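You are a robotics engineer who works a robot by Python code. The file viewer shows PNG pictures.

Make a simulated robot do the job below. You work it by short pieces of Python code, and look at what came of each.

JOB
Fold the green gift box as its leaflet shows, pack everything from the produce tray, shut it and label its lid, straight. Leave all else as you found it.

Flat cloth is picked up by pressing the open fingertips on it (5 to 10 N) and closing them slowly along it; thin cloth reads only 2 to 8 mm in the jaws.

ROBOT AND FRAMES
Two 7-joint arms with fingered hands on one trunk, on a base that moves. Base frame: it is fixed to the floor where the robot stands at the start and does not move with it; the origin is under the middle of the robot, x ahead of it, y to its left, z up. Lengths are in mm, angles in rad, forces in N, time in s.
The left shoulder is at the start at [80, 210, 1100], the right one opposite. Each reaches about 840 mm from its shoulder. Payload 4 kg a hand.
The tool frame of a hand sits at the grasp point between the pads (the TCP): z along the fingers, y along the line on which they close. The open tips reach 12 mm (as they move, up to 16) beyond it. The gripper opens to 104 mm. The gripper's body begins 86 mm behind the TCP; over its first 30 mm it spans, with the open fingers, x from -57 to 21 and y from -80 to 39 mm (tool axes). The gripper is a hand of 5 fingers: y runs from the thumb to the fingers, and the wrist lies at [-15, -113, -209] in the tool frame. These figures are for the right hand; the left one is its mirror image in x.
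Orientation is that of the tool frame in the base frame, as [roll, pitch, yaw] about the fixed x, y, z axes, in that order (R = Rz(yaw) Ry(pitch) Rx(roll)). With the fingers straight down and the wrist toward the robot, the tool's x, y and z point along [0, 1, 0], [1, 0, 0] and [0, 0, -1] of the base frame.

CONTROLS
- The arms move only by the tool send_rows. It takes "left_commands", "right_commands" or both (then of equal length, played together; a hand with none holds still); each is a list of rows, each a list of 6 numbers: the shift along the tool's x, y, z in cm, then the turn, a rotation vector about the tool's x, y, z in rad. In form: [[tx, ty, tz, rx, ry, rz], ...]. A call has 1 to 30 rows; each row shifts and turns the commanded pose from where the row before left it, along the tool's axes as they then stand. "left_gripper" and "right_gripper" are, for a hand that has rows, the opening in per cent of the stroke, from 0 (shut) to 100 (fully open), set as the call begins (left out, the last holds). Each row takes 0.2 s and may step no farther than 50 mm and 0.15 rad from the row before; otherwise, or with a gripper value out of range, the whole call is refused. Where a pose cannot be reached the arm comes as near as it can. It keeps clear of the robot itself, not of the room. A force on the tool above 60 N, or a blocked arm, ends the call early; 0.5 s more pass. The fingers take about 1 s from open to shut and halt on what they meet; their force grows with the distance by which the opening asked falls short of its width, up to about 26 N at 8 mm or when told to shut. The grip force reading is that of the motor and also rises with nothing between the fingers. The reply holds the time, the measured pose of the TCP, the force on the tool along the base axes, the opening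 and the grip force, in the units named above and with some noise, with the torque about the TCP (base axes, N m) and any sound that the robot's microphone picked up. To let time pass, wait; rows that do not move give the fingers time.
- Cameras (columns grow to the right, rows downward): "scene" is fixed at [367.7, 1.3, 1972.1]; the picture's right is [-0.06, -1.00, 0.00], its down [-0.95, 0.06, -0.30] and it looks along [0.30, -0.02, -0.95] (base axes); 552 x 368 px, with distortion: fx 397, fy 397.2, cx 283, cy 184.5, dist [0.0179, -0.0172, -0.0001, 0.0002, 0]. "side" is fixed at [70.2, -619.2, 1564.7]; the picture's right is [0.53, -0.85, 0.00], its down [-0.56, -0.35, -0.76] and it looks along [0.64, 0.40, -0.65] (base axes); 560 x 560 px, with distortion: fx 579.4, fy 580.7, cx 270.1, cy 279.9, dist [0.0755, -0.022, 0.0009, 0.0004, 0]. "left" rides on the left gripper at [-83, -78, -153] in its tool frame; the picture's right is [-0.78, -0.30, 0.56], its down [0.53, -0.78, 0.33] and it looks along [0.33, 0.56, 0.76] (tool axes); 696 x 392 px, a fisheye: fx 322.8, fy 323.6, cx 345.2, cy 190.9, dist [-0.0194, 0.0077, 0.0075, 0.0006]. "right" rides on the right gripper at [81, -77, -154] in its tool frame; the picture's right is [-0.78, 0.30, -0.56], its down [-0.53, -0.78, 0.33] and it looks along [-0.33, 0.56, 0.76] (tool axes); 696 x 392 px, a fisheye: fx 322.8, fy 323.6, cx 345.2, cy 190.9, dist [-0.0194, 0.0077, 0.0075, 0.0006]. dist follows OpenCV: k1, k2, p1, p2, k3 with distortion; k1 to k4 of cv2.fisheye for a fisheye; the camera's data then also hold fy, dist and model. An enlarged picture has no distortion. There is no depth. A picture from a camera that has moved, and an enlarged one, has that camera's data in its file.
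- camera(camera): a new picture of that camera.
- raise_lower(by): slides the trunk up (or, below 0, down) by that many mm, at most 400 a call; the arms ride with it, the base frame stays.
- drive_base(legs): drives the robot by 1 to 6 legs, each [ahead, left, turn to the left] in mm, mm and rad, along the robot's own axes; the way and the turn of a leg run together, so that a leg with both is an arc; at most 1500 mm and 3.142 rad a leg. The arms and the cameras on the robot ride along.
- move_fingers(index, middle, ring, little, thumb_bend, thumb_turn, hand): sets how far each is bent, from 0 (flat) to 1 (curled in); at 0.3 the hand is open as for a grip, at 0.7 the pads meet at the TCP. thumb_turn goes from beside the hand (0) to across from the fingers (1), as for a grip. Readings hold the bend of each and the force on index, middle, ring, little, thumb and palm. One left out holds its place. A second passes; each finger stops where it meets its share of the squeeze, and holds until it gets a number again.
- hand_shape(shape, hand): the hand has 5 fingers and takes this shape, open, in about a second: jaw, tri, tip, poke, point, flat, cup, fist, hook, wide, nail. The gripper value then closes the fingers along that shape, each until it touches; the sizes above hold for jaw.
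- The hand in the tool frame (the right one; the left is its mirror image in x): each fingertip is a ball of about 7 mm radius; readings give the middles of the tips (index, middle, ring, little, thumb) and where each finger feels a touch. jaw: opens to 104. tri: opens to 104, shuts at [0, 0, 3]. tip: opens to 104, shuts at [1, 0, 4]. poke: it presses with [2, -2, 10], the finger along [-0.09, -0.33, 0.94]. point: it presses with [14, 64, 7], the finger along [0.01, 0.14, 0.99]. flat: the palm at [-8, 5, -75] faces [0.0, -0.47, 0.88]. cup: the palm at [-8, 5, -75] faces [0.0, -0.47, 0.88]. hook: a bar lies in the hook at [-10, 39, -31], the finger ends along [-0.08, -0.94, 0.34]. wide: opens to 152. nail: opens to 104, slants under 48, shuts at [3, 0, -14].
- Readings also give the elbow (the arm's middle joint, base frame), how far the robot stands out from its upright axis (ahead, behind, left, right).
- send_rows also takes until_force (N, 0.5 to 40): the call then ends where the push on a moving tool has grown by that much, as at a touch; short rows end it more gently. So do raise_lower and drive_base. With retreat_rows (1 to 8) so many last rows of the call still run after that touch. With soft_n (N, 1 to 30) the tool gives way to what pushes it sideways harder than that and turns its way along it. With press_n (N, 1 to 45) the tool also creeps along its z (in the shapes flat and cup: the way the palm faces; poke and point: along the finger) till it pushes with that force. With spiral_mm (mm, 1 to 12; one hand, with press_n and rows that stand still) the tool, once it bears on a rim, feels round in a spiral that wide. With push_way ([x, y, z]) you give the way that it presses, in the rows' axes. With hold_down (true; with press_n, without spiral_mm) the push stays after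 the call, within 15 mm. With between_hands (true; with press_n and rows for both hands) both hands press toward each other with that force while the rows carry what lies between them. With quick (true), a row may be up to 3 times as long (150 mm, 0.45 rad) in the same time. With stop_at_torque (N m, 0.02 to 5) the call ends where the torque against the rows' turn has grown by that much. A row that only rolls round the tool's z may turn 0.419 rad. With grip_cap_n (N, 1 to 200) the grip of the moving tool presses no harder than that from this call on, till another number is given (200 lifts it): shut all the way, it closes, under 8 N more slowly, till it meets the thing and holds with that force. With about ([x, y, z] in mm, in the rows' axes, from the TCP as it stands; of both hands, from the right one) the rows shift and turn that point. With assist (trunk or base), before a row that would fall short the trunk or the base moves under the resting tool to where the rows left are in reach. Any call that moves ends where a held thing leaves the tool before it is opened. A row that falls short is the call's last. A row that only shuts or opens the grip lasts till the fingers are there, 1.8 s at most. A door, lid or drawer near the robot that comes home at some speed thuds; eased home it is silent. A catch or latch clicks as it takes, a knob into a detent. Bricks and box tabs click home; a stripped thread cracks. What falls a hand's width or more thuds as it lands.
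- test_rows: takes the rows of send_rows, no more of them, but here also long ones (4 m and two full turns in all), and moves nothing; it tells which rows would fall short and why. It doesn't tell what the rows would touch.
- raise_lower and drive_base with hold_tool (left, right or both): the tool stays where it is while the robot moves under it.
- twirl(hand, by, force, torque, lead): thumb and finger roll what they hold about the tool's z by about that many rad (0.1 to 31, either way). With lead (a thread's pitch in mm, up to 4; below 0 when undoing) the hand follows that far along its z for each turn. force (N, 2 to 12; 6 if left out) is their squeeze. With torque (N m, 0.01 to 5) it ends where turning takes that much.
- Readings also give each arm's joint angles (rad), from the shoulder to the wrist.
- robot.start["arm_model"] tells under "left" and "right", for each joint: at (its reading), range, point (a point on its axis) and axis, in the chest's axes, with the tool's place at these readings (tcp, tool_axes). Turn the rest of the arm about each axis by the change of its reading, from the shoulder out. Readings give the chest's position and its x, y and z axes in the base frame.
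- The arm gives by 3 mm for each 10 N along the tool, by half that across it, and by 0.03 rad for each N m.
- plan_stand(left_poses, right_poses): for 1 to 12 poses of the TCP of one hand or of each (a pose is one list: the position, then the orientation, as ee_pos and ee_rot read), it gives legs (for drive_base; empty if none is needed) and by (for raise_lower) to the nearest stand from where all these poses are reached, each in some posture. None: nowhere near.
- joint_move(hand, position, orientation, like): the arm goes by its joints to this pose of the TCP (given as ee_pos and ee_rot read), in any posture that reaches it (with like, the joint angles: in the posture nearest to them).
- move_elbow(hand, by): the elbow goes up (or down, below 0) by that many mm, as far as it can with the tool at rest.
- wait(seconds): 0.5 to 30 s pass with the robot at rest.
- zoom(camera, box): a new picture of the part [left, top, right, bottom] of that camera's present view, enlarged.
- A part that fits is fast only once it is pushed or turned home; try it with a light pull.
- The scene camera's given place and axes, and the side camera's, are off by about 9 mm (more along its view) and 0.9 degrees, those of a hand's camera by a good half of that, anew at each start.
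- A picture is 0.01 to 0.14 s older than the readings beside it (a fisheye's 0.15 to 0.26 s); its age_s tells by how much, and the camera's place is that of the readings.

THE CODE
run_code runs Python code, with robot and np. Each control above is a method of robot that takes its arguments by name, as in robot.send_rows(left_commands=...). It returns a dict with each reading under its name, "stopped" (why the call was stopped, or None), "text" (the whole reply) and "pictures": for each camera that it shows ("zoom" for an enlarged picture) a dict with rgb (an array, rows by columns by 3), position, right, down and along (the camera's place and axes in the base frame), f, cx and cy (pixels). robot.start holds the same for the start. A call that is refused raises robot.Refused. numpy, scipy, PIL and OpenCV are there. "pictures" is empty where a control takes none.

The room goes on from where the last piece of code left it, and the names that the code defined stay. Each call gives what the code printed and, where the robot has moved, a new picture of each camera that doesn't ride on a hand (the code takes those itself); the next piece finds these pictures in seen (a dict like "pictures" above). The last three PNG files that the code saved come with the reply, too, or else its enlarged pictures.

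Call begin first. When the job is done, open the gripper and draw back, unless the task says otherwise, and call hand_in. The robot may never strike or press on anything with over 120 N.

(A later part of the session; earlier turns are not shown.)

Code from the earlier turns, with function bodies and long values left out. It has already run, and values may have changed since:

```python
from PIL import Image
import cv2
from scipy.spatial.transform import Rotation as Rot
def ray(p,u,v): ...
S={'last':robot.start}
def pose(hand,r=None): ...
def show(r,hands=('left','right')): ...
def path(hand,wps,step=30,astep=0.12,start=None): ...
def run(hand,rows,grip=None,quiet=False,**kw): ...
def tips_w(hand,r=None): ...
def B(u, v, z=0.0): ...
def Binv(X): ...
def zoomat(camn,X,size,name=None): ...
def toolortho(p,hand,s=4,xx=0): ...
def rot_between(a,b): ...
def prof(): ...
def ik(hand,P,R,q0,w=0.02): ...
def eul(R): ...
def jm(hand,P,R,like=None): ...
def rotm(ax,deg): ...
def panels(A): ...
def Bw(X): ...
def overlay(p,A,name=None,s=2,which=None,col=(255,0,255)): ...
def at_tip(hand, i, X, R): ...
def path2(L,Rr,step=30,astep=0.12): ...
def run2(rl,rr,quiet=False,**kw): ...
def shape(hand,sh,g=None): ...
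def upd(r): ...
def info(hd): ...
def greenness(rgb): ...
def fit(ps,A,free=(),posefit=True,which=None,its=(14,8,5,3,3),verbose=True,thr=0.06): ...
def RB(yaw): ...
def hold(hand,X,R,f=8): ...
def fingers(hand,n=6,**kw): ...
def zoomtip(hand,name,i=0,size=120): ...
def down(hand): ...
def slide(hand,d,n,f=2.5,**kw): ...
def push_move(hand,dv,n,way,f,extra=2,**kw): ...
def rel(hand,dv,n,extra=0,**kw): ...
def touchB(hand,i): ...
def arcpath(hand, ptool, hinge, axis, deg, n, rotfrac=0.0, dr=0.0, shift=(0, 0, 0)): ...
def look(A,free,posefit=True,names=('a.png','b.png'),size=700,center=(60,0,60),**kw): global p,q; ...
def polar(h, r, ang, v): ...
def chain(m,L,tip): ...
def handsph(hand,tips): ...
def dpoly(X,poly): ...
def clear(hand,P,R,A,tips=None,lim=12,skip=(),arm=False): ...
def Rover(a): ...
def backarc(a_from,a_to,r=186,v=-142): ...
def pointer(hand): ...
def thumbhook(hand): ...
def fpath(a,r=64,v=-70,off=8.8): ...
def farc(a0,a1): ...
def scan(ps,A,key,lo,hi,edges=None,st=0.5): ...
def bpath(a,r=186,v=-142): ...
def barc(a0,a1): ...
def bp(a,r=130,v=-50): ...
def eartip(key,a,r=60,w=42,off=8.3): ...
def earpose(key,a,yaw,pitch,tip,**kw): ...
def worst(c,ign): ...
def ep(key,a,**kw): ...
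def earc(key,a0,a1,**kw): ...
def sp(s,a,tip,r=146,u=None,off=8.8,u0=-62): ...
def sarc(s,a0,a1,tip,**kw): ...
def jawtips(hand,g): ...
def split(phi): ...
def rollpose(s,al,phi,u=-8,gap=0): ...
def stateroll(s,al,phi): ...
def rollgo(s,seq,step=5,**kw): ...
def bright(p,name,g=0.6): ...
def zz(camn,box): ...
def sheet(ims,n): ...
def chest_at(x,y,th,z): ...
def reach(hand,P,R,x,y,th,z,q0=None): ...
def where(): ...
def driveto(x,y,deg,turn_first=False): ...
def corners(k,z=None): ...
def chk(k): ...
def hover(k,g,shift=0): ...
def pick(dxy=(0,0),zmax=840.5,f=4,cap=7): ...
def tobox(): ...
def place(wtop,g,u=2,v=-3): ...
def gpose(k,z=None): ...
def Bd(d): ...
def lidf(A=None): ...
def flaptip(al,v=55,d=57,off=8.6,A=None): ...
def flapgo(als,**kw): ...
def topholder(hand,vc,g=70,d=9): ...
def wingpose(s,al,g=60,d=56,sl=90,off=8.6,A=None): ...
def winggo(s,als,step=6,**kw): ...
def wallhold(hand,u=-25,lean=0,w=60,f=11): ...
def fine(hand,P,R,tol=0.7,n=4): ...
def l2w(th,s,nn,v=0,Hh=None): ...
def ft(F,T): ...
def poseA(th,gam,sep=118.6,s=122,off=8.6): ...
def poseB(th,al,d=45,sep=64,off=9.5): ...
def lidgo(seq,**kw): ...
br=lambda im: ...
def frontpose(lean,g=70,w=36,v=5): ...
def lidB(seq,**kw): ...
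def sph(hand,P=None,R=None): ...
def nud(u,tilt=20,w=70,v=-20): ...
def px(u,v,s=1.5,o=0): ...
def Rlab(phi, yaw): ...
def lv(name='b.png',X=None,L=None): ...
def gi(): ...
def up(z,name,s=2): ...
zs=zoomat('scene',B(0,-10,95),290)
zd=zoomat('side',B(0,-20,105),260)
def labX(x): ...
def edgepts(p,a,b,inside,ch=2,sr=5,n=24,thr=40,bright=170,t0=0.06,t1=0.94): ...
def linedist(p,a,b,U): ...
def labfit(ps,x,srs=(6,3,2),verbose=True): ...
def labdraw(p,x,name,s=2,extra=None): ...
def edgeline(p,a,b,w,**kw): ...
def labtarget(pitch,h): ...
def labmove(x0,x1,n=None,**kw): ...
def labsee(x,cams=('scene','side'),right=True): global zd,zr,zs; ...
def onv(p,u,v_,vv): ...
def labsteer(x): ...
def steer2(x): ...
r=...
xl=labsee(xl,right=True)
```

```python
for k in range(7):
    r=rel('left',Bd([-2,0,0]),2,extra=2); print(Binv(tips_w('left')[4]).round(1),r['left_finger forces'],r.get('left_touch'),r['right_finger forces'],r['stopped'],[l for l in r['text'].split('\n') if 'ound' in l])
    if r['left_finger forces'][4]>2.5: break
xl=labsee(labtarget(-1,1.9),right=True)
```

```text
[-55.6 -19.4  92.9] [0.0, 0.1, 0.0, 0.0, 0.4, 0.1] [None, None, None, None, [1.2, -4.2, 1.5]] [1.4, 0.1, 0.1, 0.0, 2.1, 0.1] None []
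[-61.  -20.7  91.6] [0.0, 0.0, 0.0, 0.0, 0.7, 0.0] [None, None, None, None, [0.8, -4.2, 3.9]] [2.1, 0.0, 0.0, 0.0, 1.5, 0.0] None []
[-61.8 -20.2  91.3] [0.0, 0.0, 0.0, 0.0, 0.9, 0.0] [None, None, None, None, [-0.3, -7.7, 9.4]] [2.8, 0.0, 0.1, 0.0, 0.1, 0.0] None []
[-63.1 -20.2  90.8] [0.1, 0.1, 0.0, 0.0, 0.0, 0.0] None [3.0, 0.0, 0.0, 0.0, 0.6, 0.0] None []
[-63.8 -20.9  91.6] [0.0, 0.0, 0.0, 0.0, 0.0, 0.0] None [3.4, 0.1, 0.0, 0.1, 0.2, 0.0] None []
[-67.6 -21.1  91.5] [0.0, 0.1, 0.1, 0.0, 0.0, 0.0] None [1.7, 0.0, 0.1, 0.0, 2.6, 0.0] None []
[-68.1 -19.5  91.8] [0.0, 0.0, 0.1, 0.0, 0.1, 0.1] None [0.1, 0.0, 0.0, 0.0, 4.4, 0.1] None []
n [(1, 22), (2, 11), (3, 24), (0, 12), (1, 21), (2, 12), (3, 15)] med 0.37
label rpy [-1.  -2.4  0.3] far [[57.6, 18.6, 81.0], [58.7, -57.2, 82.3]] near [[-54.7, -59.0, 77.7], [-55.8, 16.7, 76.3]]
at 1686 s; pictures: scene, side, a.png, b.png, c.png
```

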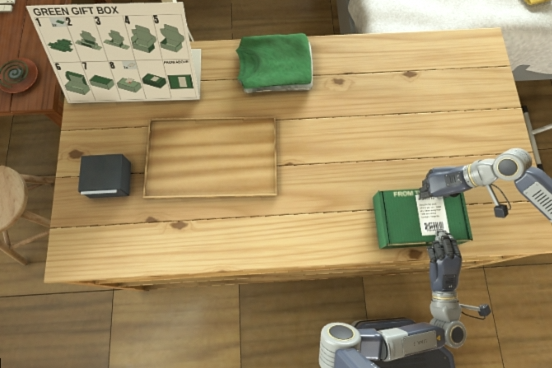

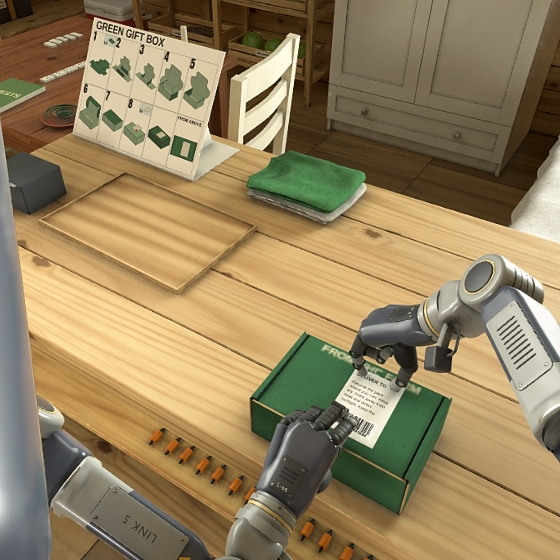

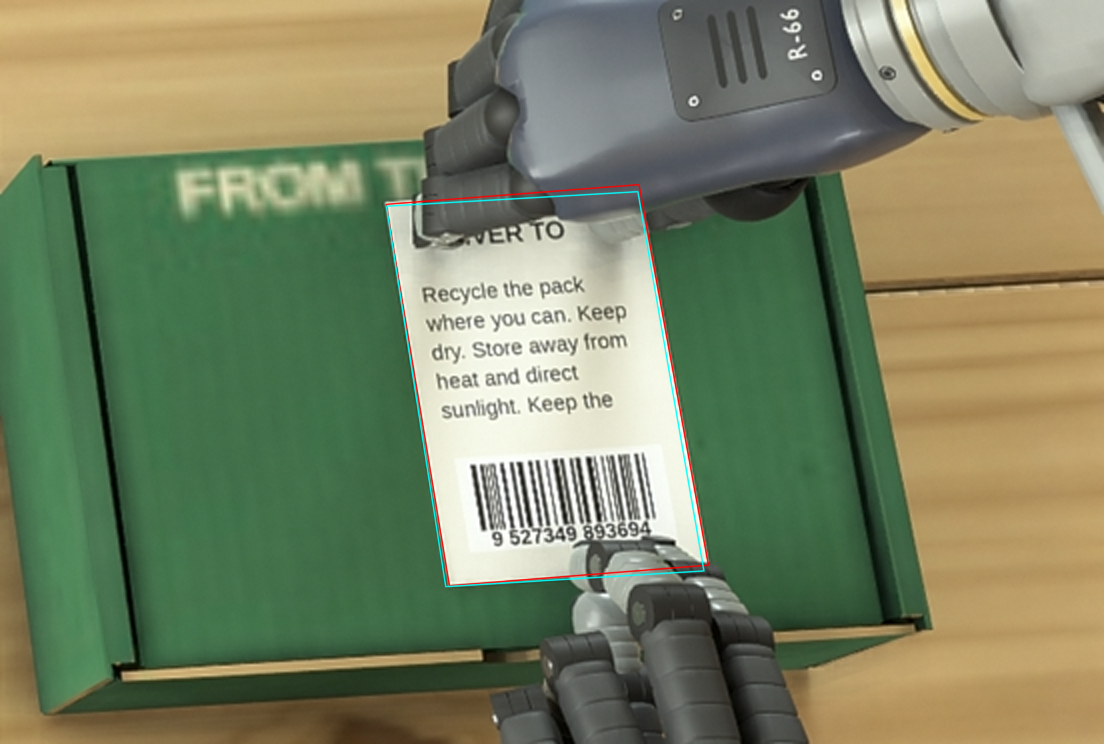

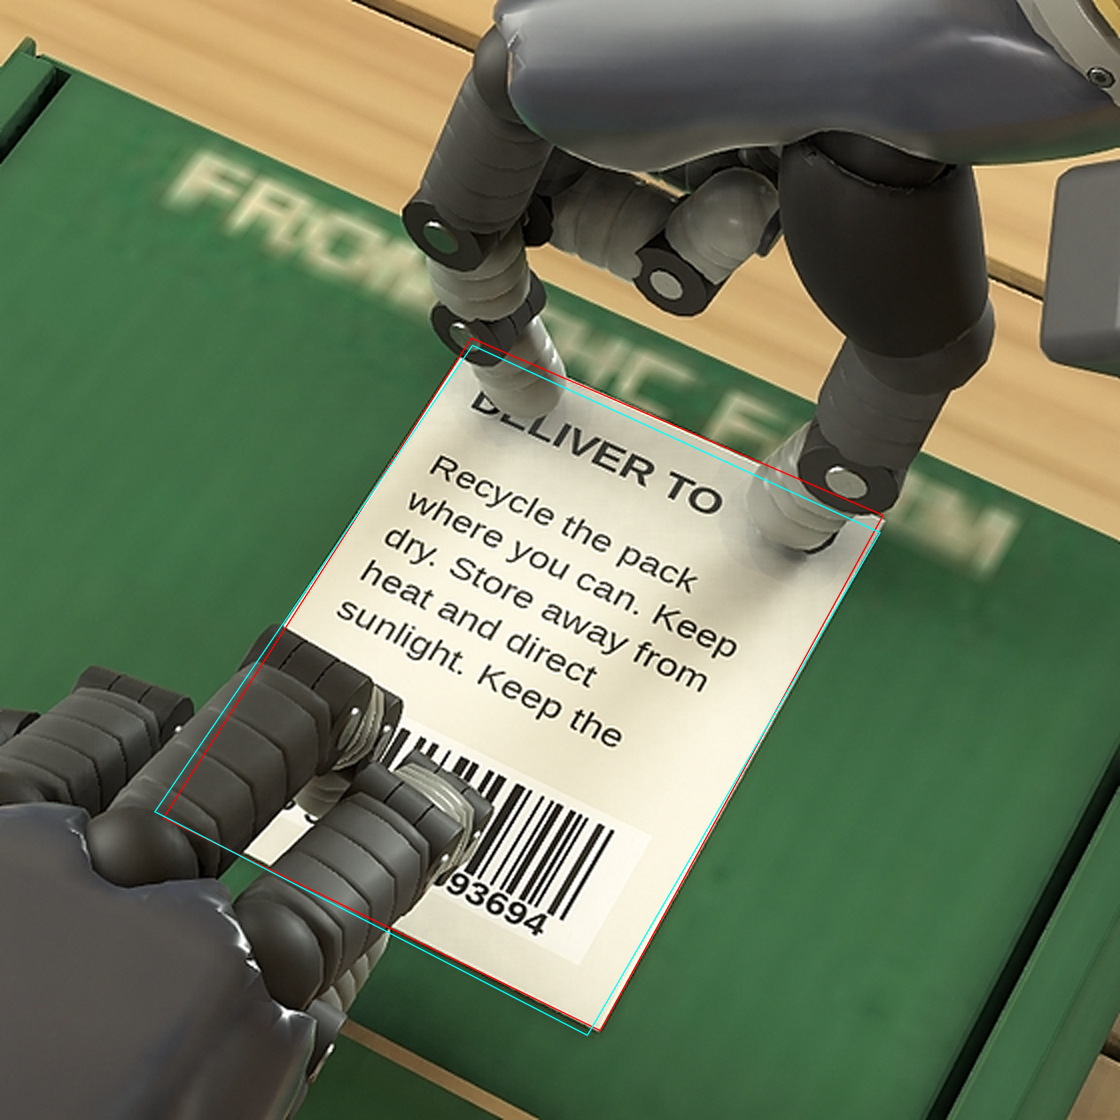

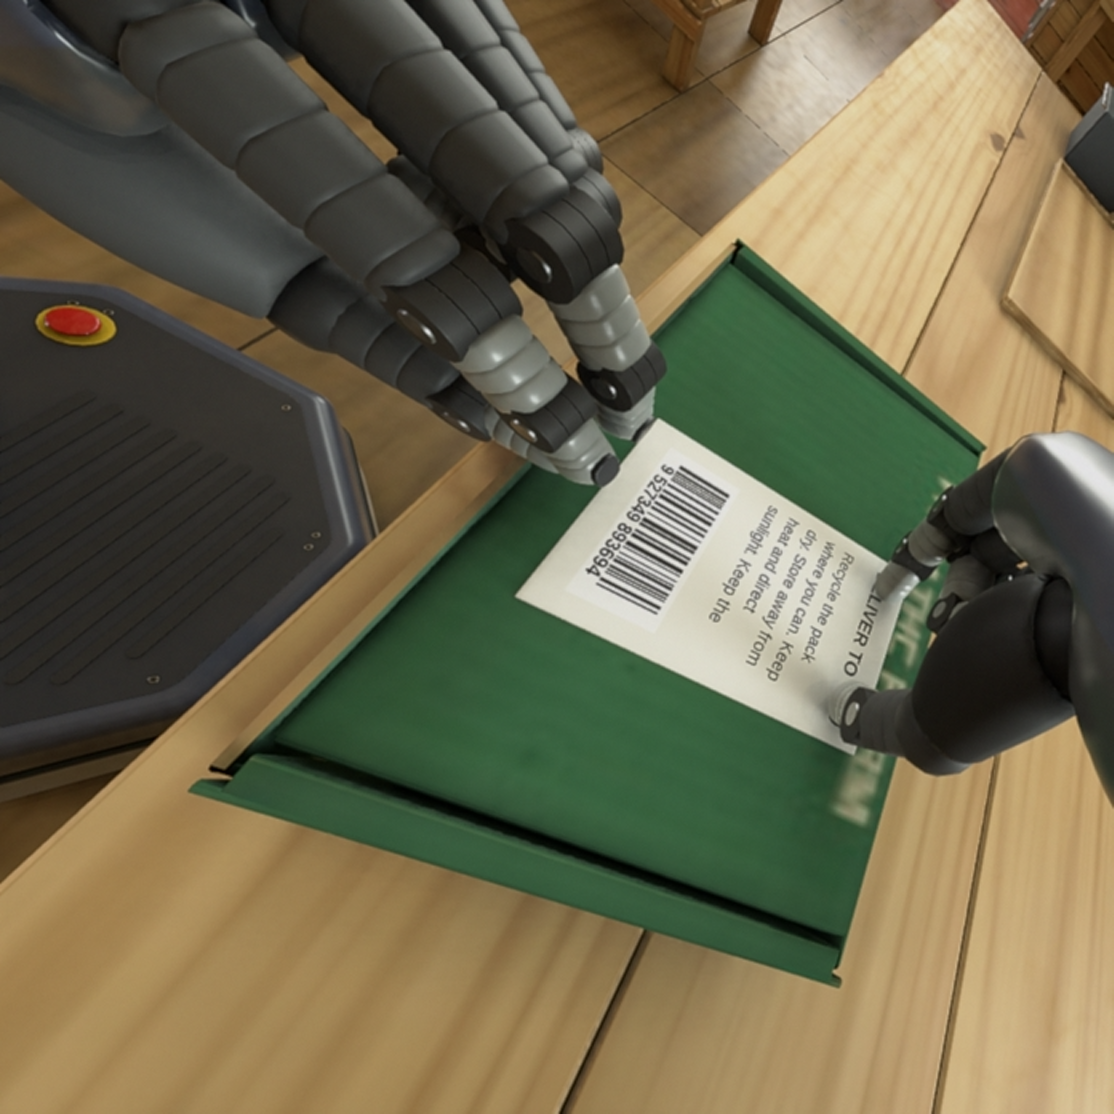

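```python
rel('left',Bd([-6,0,25]),3,extra=1)
r=rel('right',[0,0,4],2,extra=1); r=rel('right',[0,0,26],3,extra=1); print(r['right_finger forces'])
P,R=pose('left'); rows=path('left',[(B(-50,60,190),Rlab(45,-10)),(B(-10,250,200),Rlab(70,-30))],step=20,astep=0.08); t=robot.test_rows(left_commands=rows)['text']; print(t[:100])
if t.startswith('every'): run('left',rows); print(S['last']['left_elbow'])
rel('right',Bd([25,-50,30]),4,extra=1)
xl=labsee(xl,right=True)
def labangles(p):
    X=Binv(labX(xl)); out=[]
    for i,nm in enumerate(['far','right','near','left']):
        U=edgepts(p,labX(xl)[i],labX(xl)[(i+1)%4],xl[:3],sr=3,n=50)
        if len(U)<8: continue
        Y=[]
        for u in U:
            o,d=ray(p,*u); ob=Binv(o); db=Binv(o+d)-ob
            # plane w=79.3+0.036*u
            t=(79.3+0.036*ob[0]-ob[2])/(db[2]-0.036*db[0]); Y.append(ob+t*db)
        Y=np.array(Y); ax=0 if i%2==0 else 1; c=np.polyfit(Y[:,1-ax],Y[:,ax],1)
        for k in range(3):
            res=Y[:,ax]-np.polyval(c,Y[:,1-ax]); m=np.abs(res)<max(0.15,2*np.median(np.abs(res))); c=np.polyfit(Y[m,1-ax],Y[m,ax],1)
        out.append('%s %.1f yaw %.2f'%(nm,Y[m,ax].mean(),np.degrees(np.arctan(c[0]))*(1 if ax==1 else -1)))
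    return out
print(labangles(zs)); print(labangles(zd))
print('scene back',edgeline(zs,(78,-100),(78,100),81,ch=0,sr=6,n=60),'side back',edgeline(zd,(78,-60),(78,100),81,ch=0,sr=6,n=60),'outerR',edgeline(zs,(-75,-119),(75,-119),81,ch=0,sr=5,n=60))
```

```text
[0.1, 0.0, 0.0, 0.1, 0.0, 0.0]
left hand would fall short: row 15 (row 15: the arm would meet the robot's body; short by 9.0 mm and
n [(0, 24), (1, 23), (2, 15), (3, 24), (0, 24), (1, 24), (2, 13), (3, 12)] med 0.35
label rpy [-0.1 -2.2  0. ] far [[57.9, 18.2, 81.4], [58.8, -57.6, 81.6]] near [[-54.6, -58.9, 77.3], [-55.5, 16.9, 77.1]]
['far 58.6 yaw 0.58', 'right -58.3 yaw 0.85', 'near -55.7 yaw 0.60', 'left 18.3 yaw 0.81']
['far 58.5 yaw 0.57', 'right -58.4 yaw 0.59', 'near -54.9 yaw 0.56', 'left 18.0 yaw 0.55']
scene back pos 76.6 yaw -0.08 n 60 side back pos 76.4 yaw -0.13 n 60 outerR pos -118.6 yaw 0.03 n 59
at 1691 s; pictures: scene, side, a.png, b.png, c.png
```

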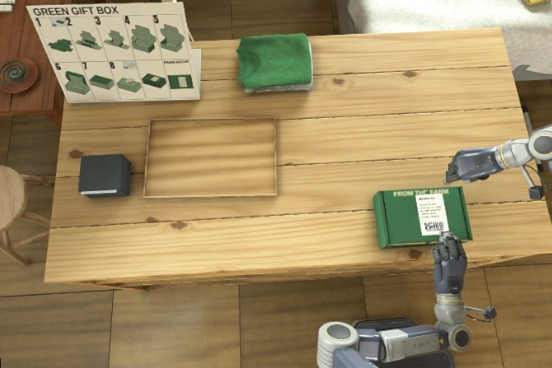

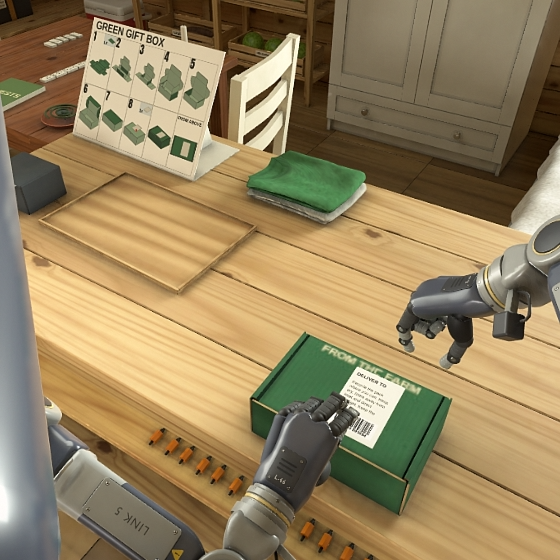

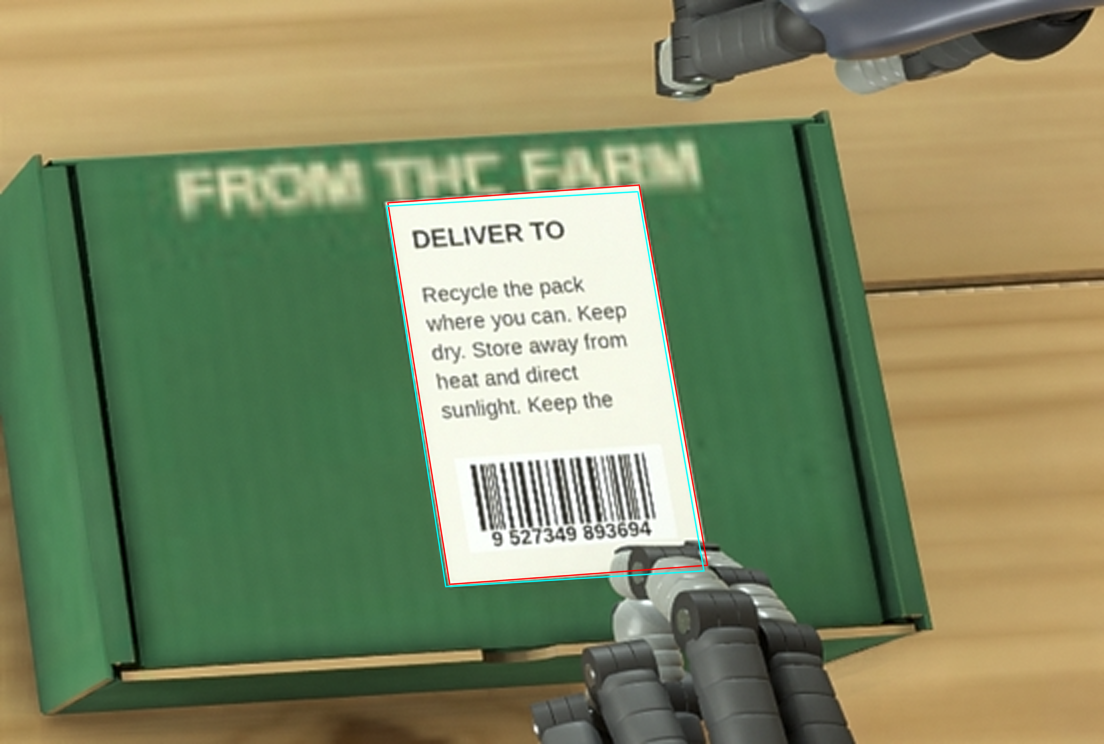

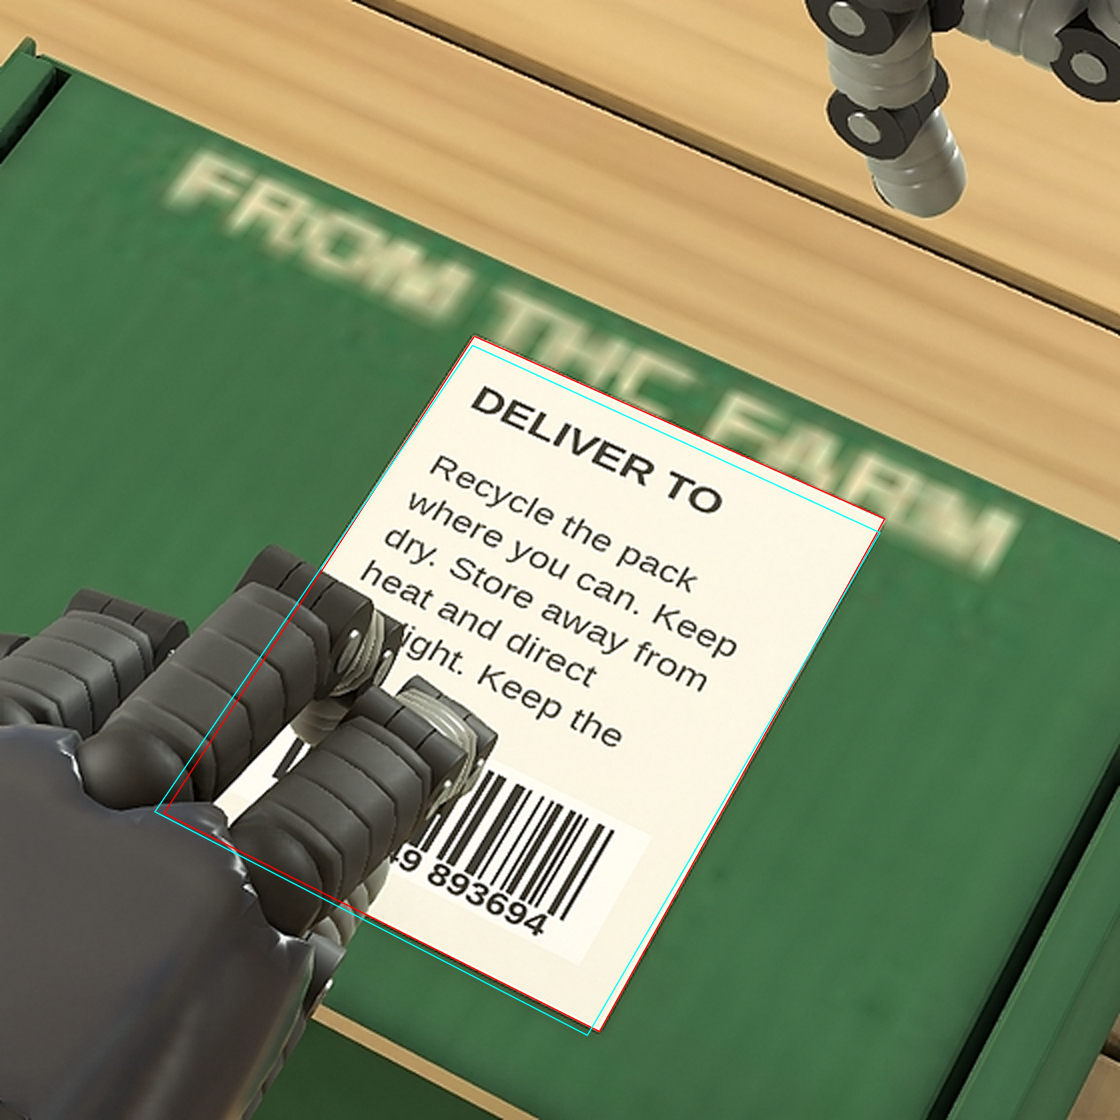

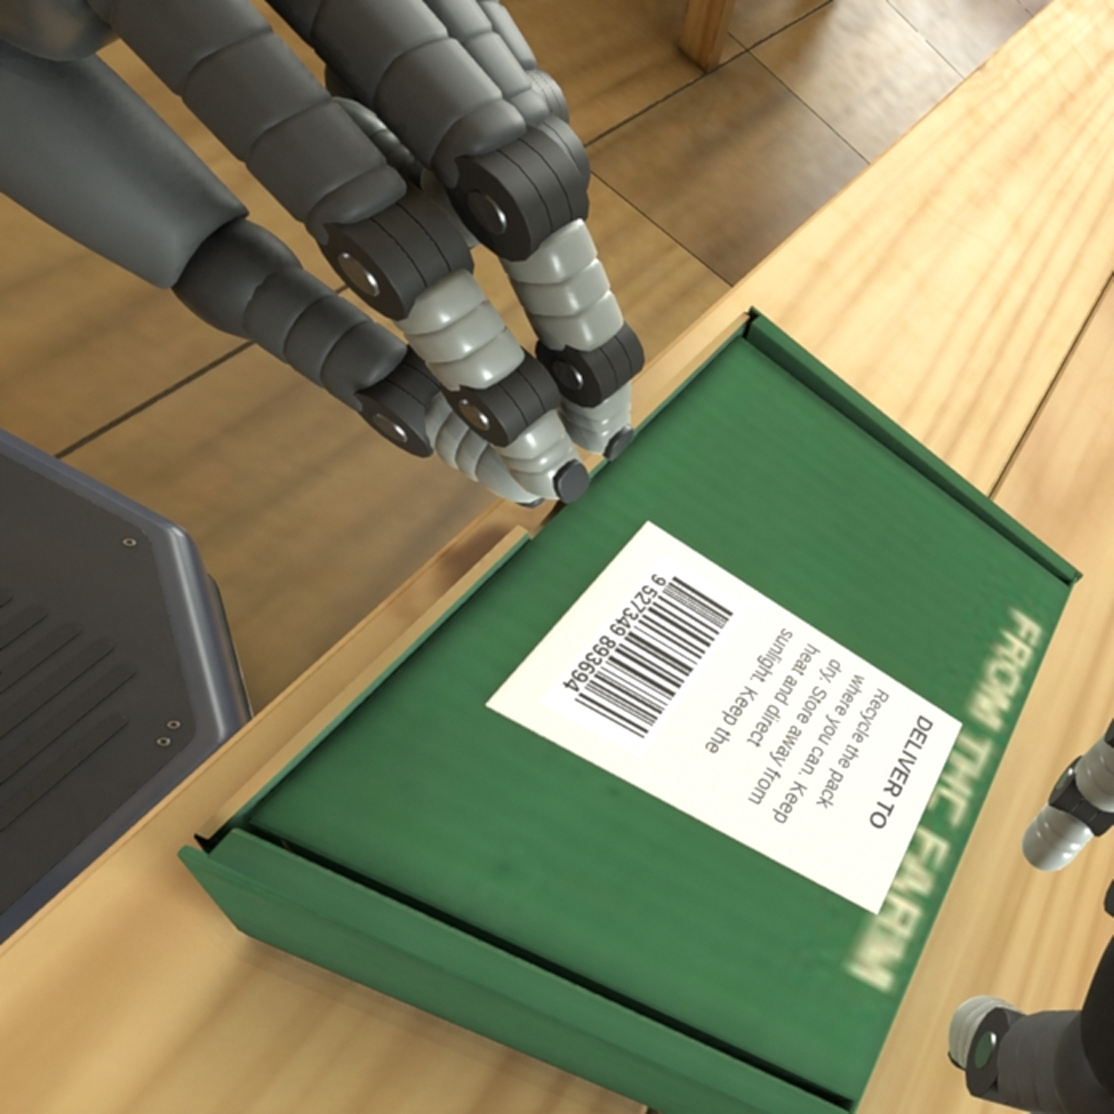

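```python
P,R=pose('left'); print(S['last']['left_joint angles'],S['last']['left_elbow'])
cands={'a':[(B(-40,0,200),Rlab(40,-5)),(B(40,130,230),Rlab(45,-10)),(B(40,260,230),Rlab(55,-15))],
       'b':[(B(-40,0,200),Rlab(30,-1)),(B(50,120,220),Rlab(30,-1)),(B(60,260,220),Rlab(30,-1))],
       'c':[(B(-50,-10,200),Rlab(45,-10)),(B(-20,60,240),Rlab(75,-25)),(B(-10,250,240),Rlab(85,-30))]}
good=None
for k,w in cands.items():
    rows=path('left',w,step=25,astep=0.09); t=robot.test_rows(left_commands=rows)['text']; print(k,len(rows),t[:160].replace('\n',' '))
    if t.startswith('every') and good is None: good=rows
if good is not None: run('left',good); print(S['last']['left_joint angles'],S['last']['left_elbow'])
```

```text
[0.51, 0.644, -2.094, 1.63, -1.239, -1.55, 1.819] [255.7, -142.4, 994.5]
a 17 every row is in reach left fingertips at the last pose, as now bent (base frame): [[621.0, -191.0, 1050.0], [626.0, -173.0, 1050.0], [582.0, -145.0, 1089.0], [5
b 17 every row is in reach left fingertips at the last pose, as now bent (base frame): [[641.0, -189.0, 1046.0], [642.0, -171.0, 1046.0], [581.0, -154.0, 1060.0], [5
c 20 every row is in reach left fingertips at the last pose, as now bent (base frame): [[568.0, -202.0, 1054.0], [577.0, -186.0, 1054.0], [564.0, -161.0, 1112.0], [5
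l pos [611.4, -180.6, 1046.0] rot [2.526, 0.008, 1.313] F [0.7, -0.2, 0.2] w 8.7 ff [0.1, 0.0, 0.0, 0.0, 0.1, 0.0]
[1.297, 1.58, -1.85, 1.789, 0.127, -0.222, 1.463] [156.7, 42.7, 1235.6]
at 1696 s; pictures: scene, side
```

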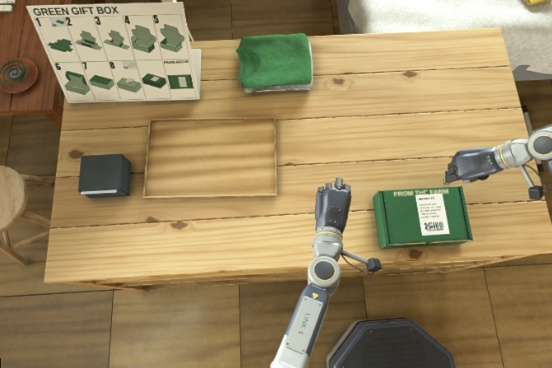

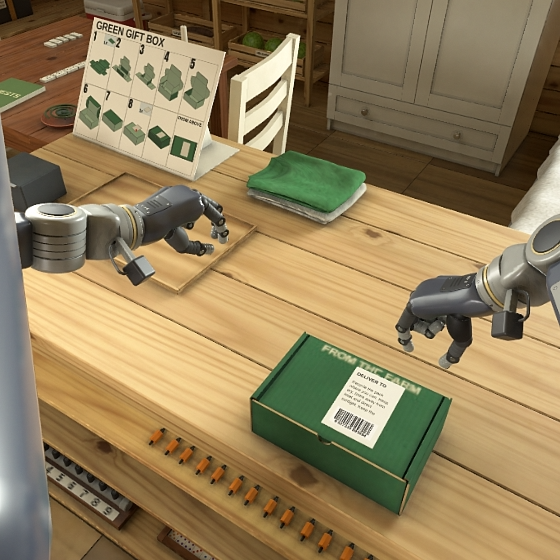

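```python
RP2=RB(90)@Rot.from_rotvec([-0.008,0,0]).as_matrix()
def dab(u,v=-20.2,F=9,hold=8):
    w=79.3+0.036*u; P=B(u,v,w+11.5+6)
    rows=path('right',[(P+[0,0,8],RP2),(P,RP2)],step=12,astep=0.05); t=robot.test_rows(right_commands=rows+[[0,0,1,0,0,0]])['text']; assert t.startswith('every'),t[:200]
    run('right',rows,quiet=True)
    r=run('right',[[0,0,0.1,0,0,0]]*12,until_force=2,quiet=True)
    r=run('right',[[0]*6]*hold,press_n=F,quiet=True); print(u,r['right_finger forces'],r['right_wrist_force'],Binv(tips_w('right')[[0,4]]).round(1).tolist(),[l for l in r['text'].split('\n') if 'ound' in l])
    rel('right',[0,0,14],3,extra=1)
dab(1.5); dab(-42); dab(44); dab(-20); dab(22)
rel('right',Bd([50,-60,50]),5,extra=1)
xl=labsee(xl,right=False); print(labangles(zs)); print(labangles(zd))
```

```text
1.5 [2.0, 0.0, 0.1, 0.0, 7.2, 0.0] [-0.2, -0.1, 8.7] [[1.6, 4.5, 86.8], [0.7, -43.8, 87.1]] []
-42 [0.7, 0.1, 0.1, 0.1, 9.3, 0.1] [-1.4, -0.6, 10.6] [[-43.4, 4.7, 87.0], [-44.3, -43.6, 87.5]] []
44 [6.3, 0.0, 0.1, 0.0, 2.0, 0.0] [-1.5, 0.0, 9.0] [[46.7, 3.8, 88.3], [45.7, -46.1, 90.9]] []
-20 [0.0, 0.0, 0.1, 0.1, 8.9, 0.0] [-0.4, -1.2, 9.4] [[-19.1, 6.5, 85.3], [-20.2, -43.4, 86.5]] []
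22 [0.4, 0.0, 0.1, 0.1, 9.9, 0.0] [-0.4, -1.9, 10.7] [[21.9, 5.8, 88.1], [21.2, -45.0, 87.7]] []
n [(0, 24), (1, 24), (2, 24), (3, 24), (0, 24), (1, 24), (2, 24), (3, 24)] med 0.34
label rpy [ 0.2 -2.1 -0. ] far [[57.5, 18.2, 82.0], [58.4, -57.6, 81.8]] near [[-55.0, -58.9, 77.7], [-55.9, 16.9, 77.9]]
['far 58.6 yaw 0.59', 'right -58.3 yaw 0.86', 'near -55.5 yaw 0.59', 'left 18.3 yaw 0.82']
['far 58.5 yaw 0.57', 'right -58.4 yaw 0.59', 'near -55.1 yaw 0.56', 'left 17.8 yaw 0.54']
at 1731 s; pictures: scene, side, a.png, b.png
```

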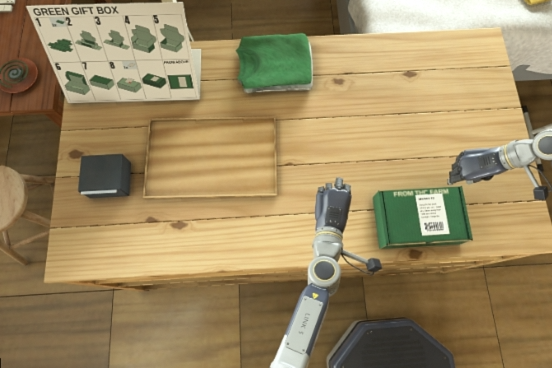

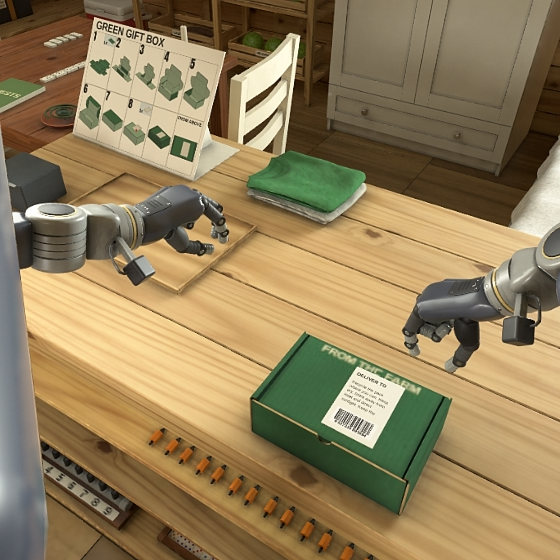

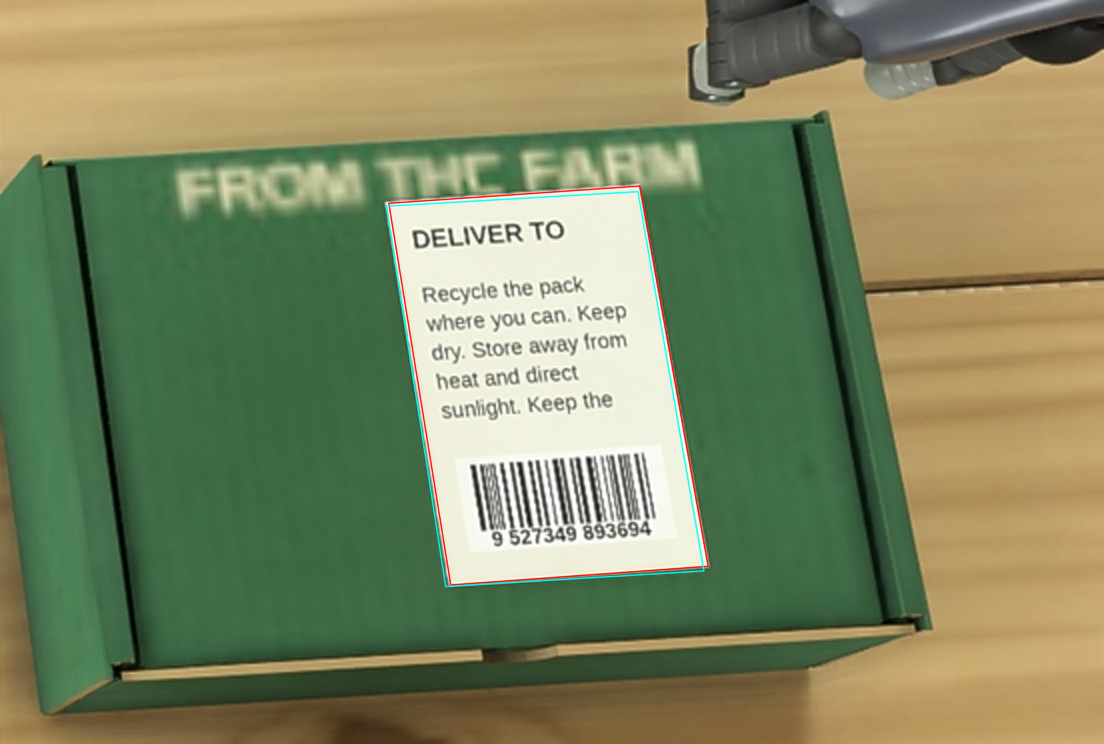

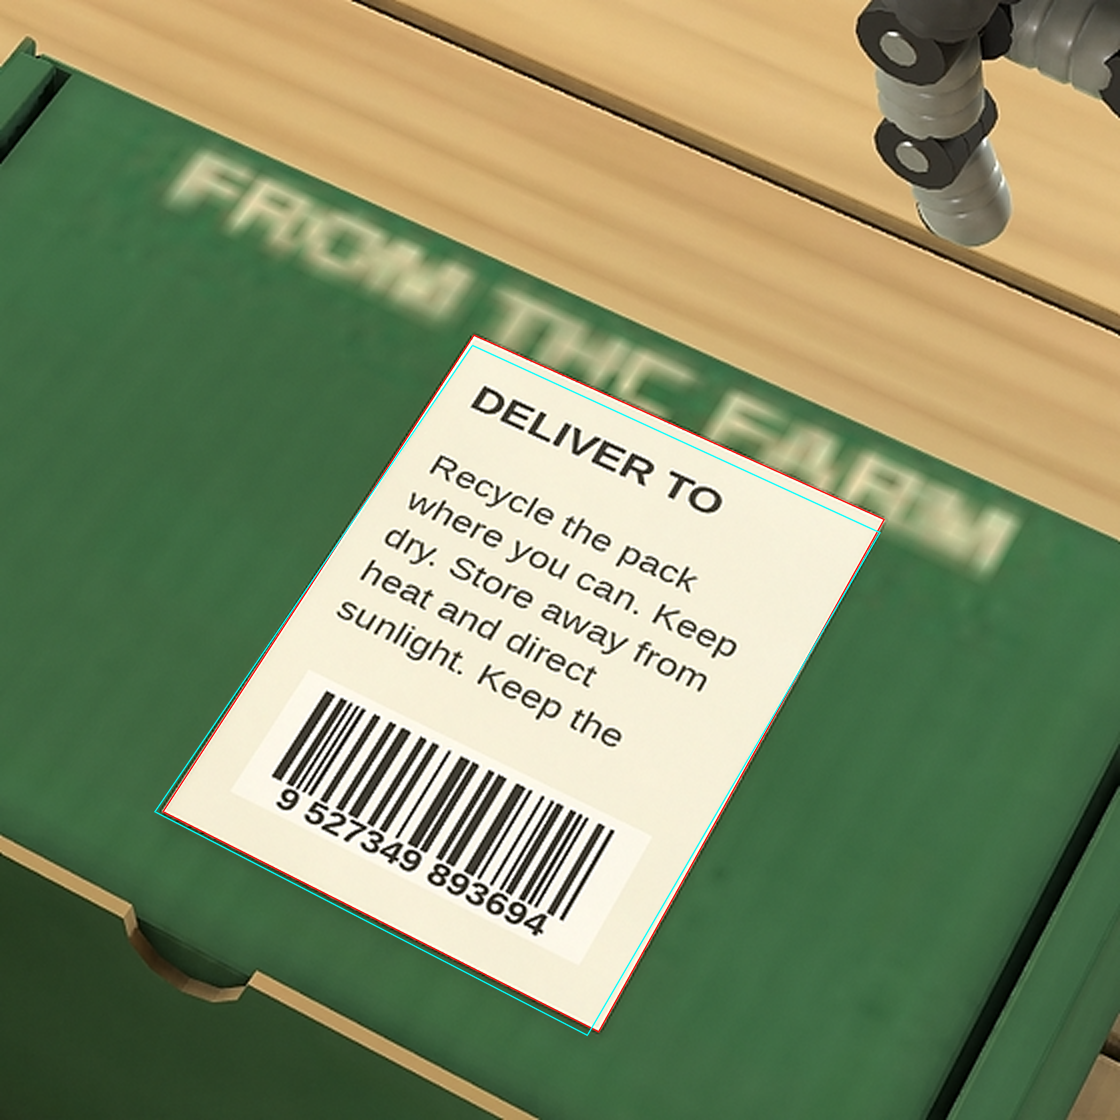

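```python
RP2=RB(90)@Rot.from_rotvec([0.06,0,0]).as_matrix()   # index leads
def dab2(u,v,F=9,drag=0):
    w=79.3+0.036*u; P=B(u,v-24.5,w+12.5+7)
    rows=path('right',[(P+[0,0,8],RP2),(P,RP2)],step=12,astep=0.05); t=robot.test_rows(right_commands=rows+[[0,0,1,0,0,0]])['text']; assert t.startswith('every'),t[:200]
    run('right',rows,quiet=True)
    r=run('right',[[0,0,0.1,0,0,0]]*12,until_force=1.5,quiet=True)
    r=run('right',[[0]*6]*7,press_n=F,quiet=True); print(u,v,r['right_finger forces'],r['right_wrist_force'],Binv(tips_w('right')[0]).round(1).tolist())
    if drag:
        for k in range(3):
            r=run('right',[[drag/60,0,0,0,0,0]]*2+[[0]*6]*2,press_n=F,quiet=True); print('  drag',r['right_finger forces'],r.get('right_mean force'),Binv(tips_w('right')[0]).round(1).tolist())
    rel('right',[0,0,14],3,extra=1)
dab2(1.5,6); dab2(-43,6); dab2(1.5,-20); dab2(5,-20,F=2.5,drag=6)
rel('right',Bd([50,-50,50]),5,extra=1)
xl=labsee(xl,right=False); print(labangles(zs)); print(labangles(zd))
print('scene back',edgeline(zs,(78,-100),(78,100),81,ch=0,sr=9,n=60),'outerR',edgeline(zs,(-75,-119),(75,-119),81,ch=0,sr=5,n=60))
```

```text
1.5 6 [9.0, 0.0, 0.1, 0.0, 0.0, 0.0] [1.5, -0.5, 9.6] [3.4, 9.3, 86.7]
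-43 6 [9.1, 0.0, 0.0, 0.1, 0.0, 0.1] [-1.6, 0.1, 9.0] [-41.4, 4.4, 84.4]
1.5 -20 [8.1, 0.0, 0.0, 0.1, 0.0, 0.1] [2.0, 0.0, 8.0] [3.5, -22.0, 86.9]
5 -20 [2.6, 0.0, 0.0, 0.0, 0.1, 0.0] [0.6, -0.6, 2.3] [6.0, -22.4, 87.8]
  drag [2.2, 0.1, 0.0, 0.0, 0.1, 0.1] [0.42, -0.11, 2.01] [4.5, -21.2, 87.9]
  drag [1.9, 0.0, 0.1, 0.0, 0.0, 0.0] [0.4, 0.66, 2.3] [1.2, -21.8, 87.1]
  drag [3.4, 0.1, 0.1, 0.0, 0.0, 0.0] [0.48, -0.04, 2.93] [-0.4, -20.8, 87.0]
n [(0, 24), (1, 24), (2, 24), (3, 24), (0, 24), (1, 24), (2, 24), (3, 24)] med 0.34
label rpy [ 0.2 -2.1 -0. ] far [[57.5, 18.2, 82.0], [58.4, -57.6, 81.8]] near [[-55.0, -58.9, 77.7], [-55.9, 16.9, 77.9]]
['far 58.6 yaw 0.59', 'right -58.3 yaw 0.85', 'near -55.6 yaw 0.59', 'left 18.3 yaw 0.82']
['far 58.5 yaw 0.57', 'right -58.4 yaw 0.59', 'near -55.1 yaw 0.57', 'left 17.8 yaw 0.54']
scene back pos 76.6 yaw -0.09 n 60 outerR pos -118.6 yaw 0.04 n 58
at 1762 s; pictures: scene, side, a.png, b.png
```

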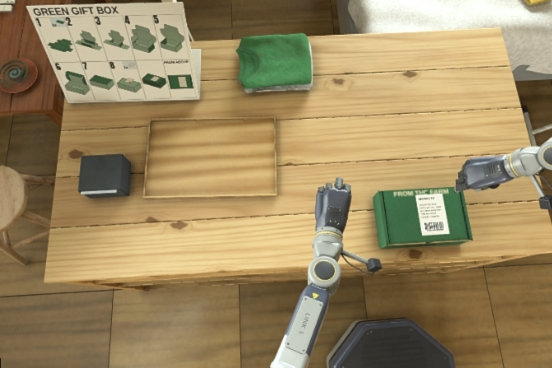

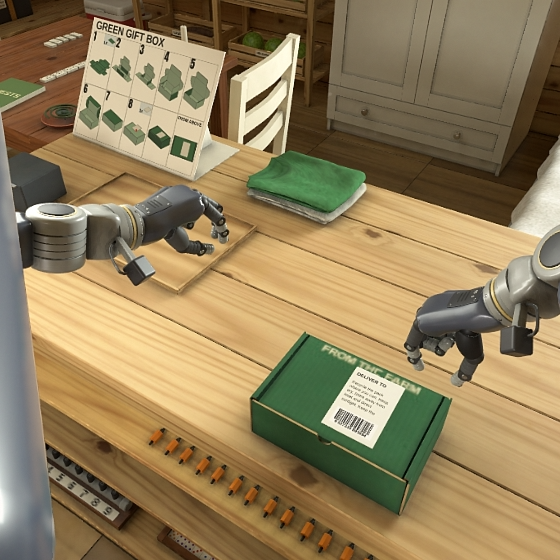

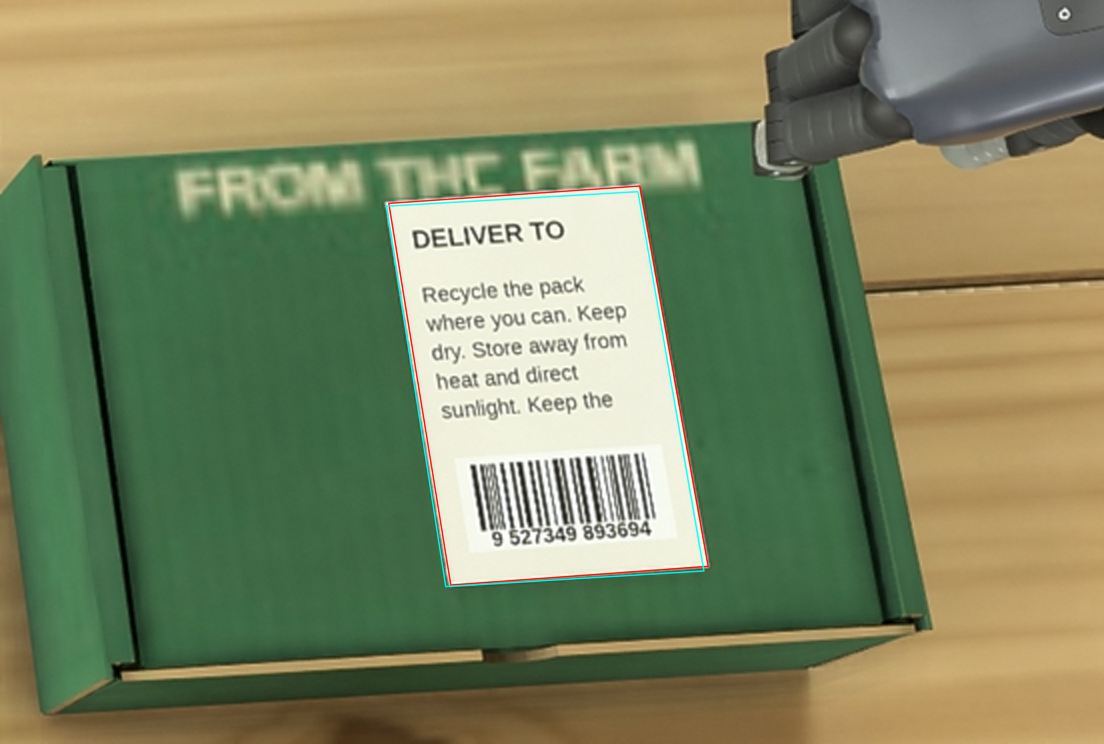

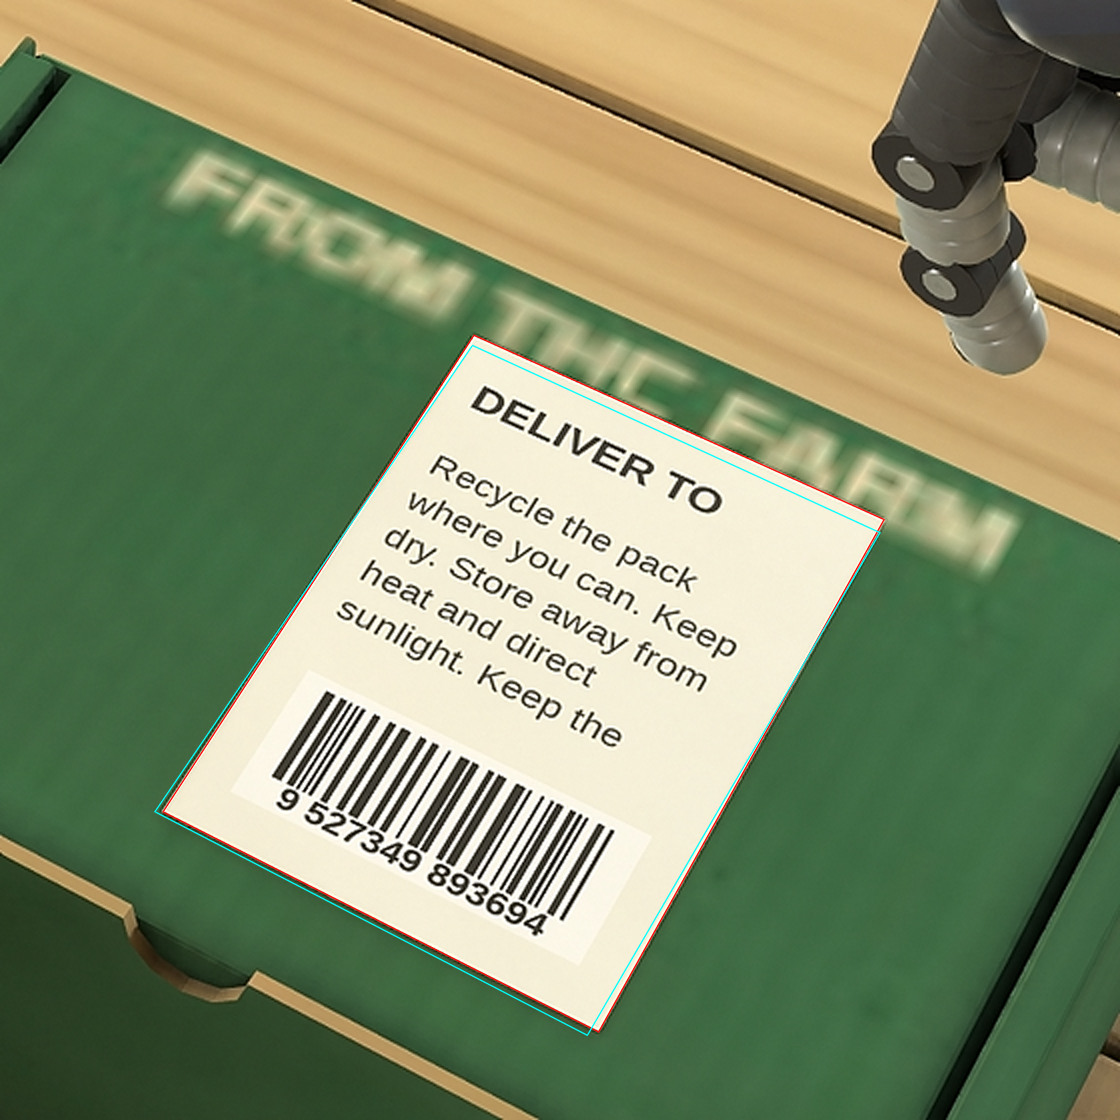

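```python
rows=path('right',[(B(20,-230,230),RB(45))],step=25,astep=0.1); t=robot.test_rows(right_commands=rows)['text']; print(t[:60]); assert t.startswith('every')
run('right',rows)
shape('right','jaw',100); shape('left','jaw',100)
driveto(-200,-400,0)
upd(robot.wait(seconds=20)); show(S['last'])
a=robot.start['pictures']['scene']['rgb']; b=robot.camera(camera='scene')['pictures']['scene']['rgb']
Image.fromarray(cv2.resize(np.vstack([a,b]),None,fx=2,fy=2,interpolation=cv2.INTER_CUBIC)).save('a.png')
z1=zoomat('side',B(0,0,50),330); up(z1,'b.png'); z2=zoomat('scene',B(0,0,60),330); up(z2,'c.png')
xl=labfit([z2,z1],xl); print(xl.round(2),Binv(xl[:3]).round(1))
```

```text
every row is in reach
right fingertips at the last pose, as 
r pos [587.1, -668.9, 1050.2] rot [-3.137, -0.005, 2.341] F [0.1, 0.9, 0.1] w 33.9 ff [0.0, 0.0, 0.0, 0.1, 0.2, 0.1]
base (-201.3, -399.6, -0.002) None out [658.0, 270.0, 569.0, 530.0]
l pos [392.2, -125.5, 1048.2] rot [2.526, 0.006, 1.304] F [0.8, -0.2, -0.1] w 103.3 ff [0.0, 0.0, 0.0, 0.0, 0.0, 0.0]
r pos [361.3, -615.0, 1050.3] rot [-3.136, -0.004, 2.335] F [0.0, 0.0, -0.7] w 96.6 ff [0.0, 0.1, 0.1, 0.0, 0.0, 0.0]
n [(0, 24), (1, 24), (2, 24), (3, 24), (0, 24), (1, 24), (2, 24), (3, 24)] med 0.33
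[ 572.2 -460.2  899.7   -0.    -2.2   -0.1] [  1.4 -20.2  79.7]
at 1796 s; pictures: scene, side, a.png, b.png, c.png
```

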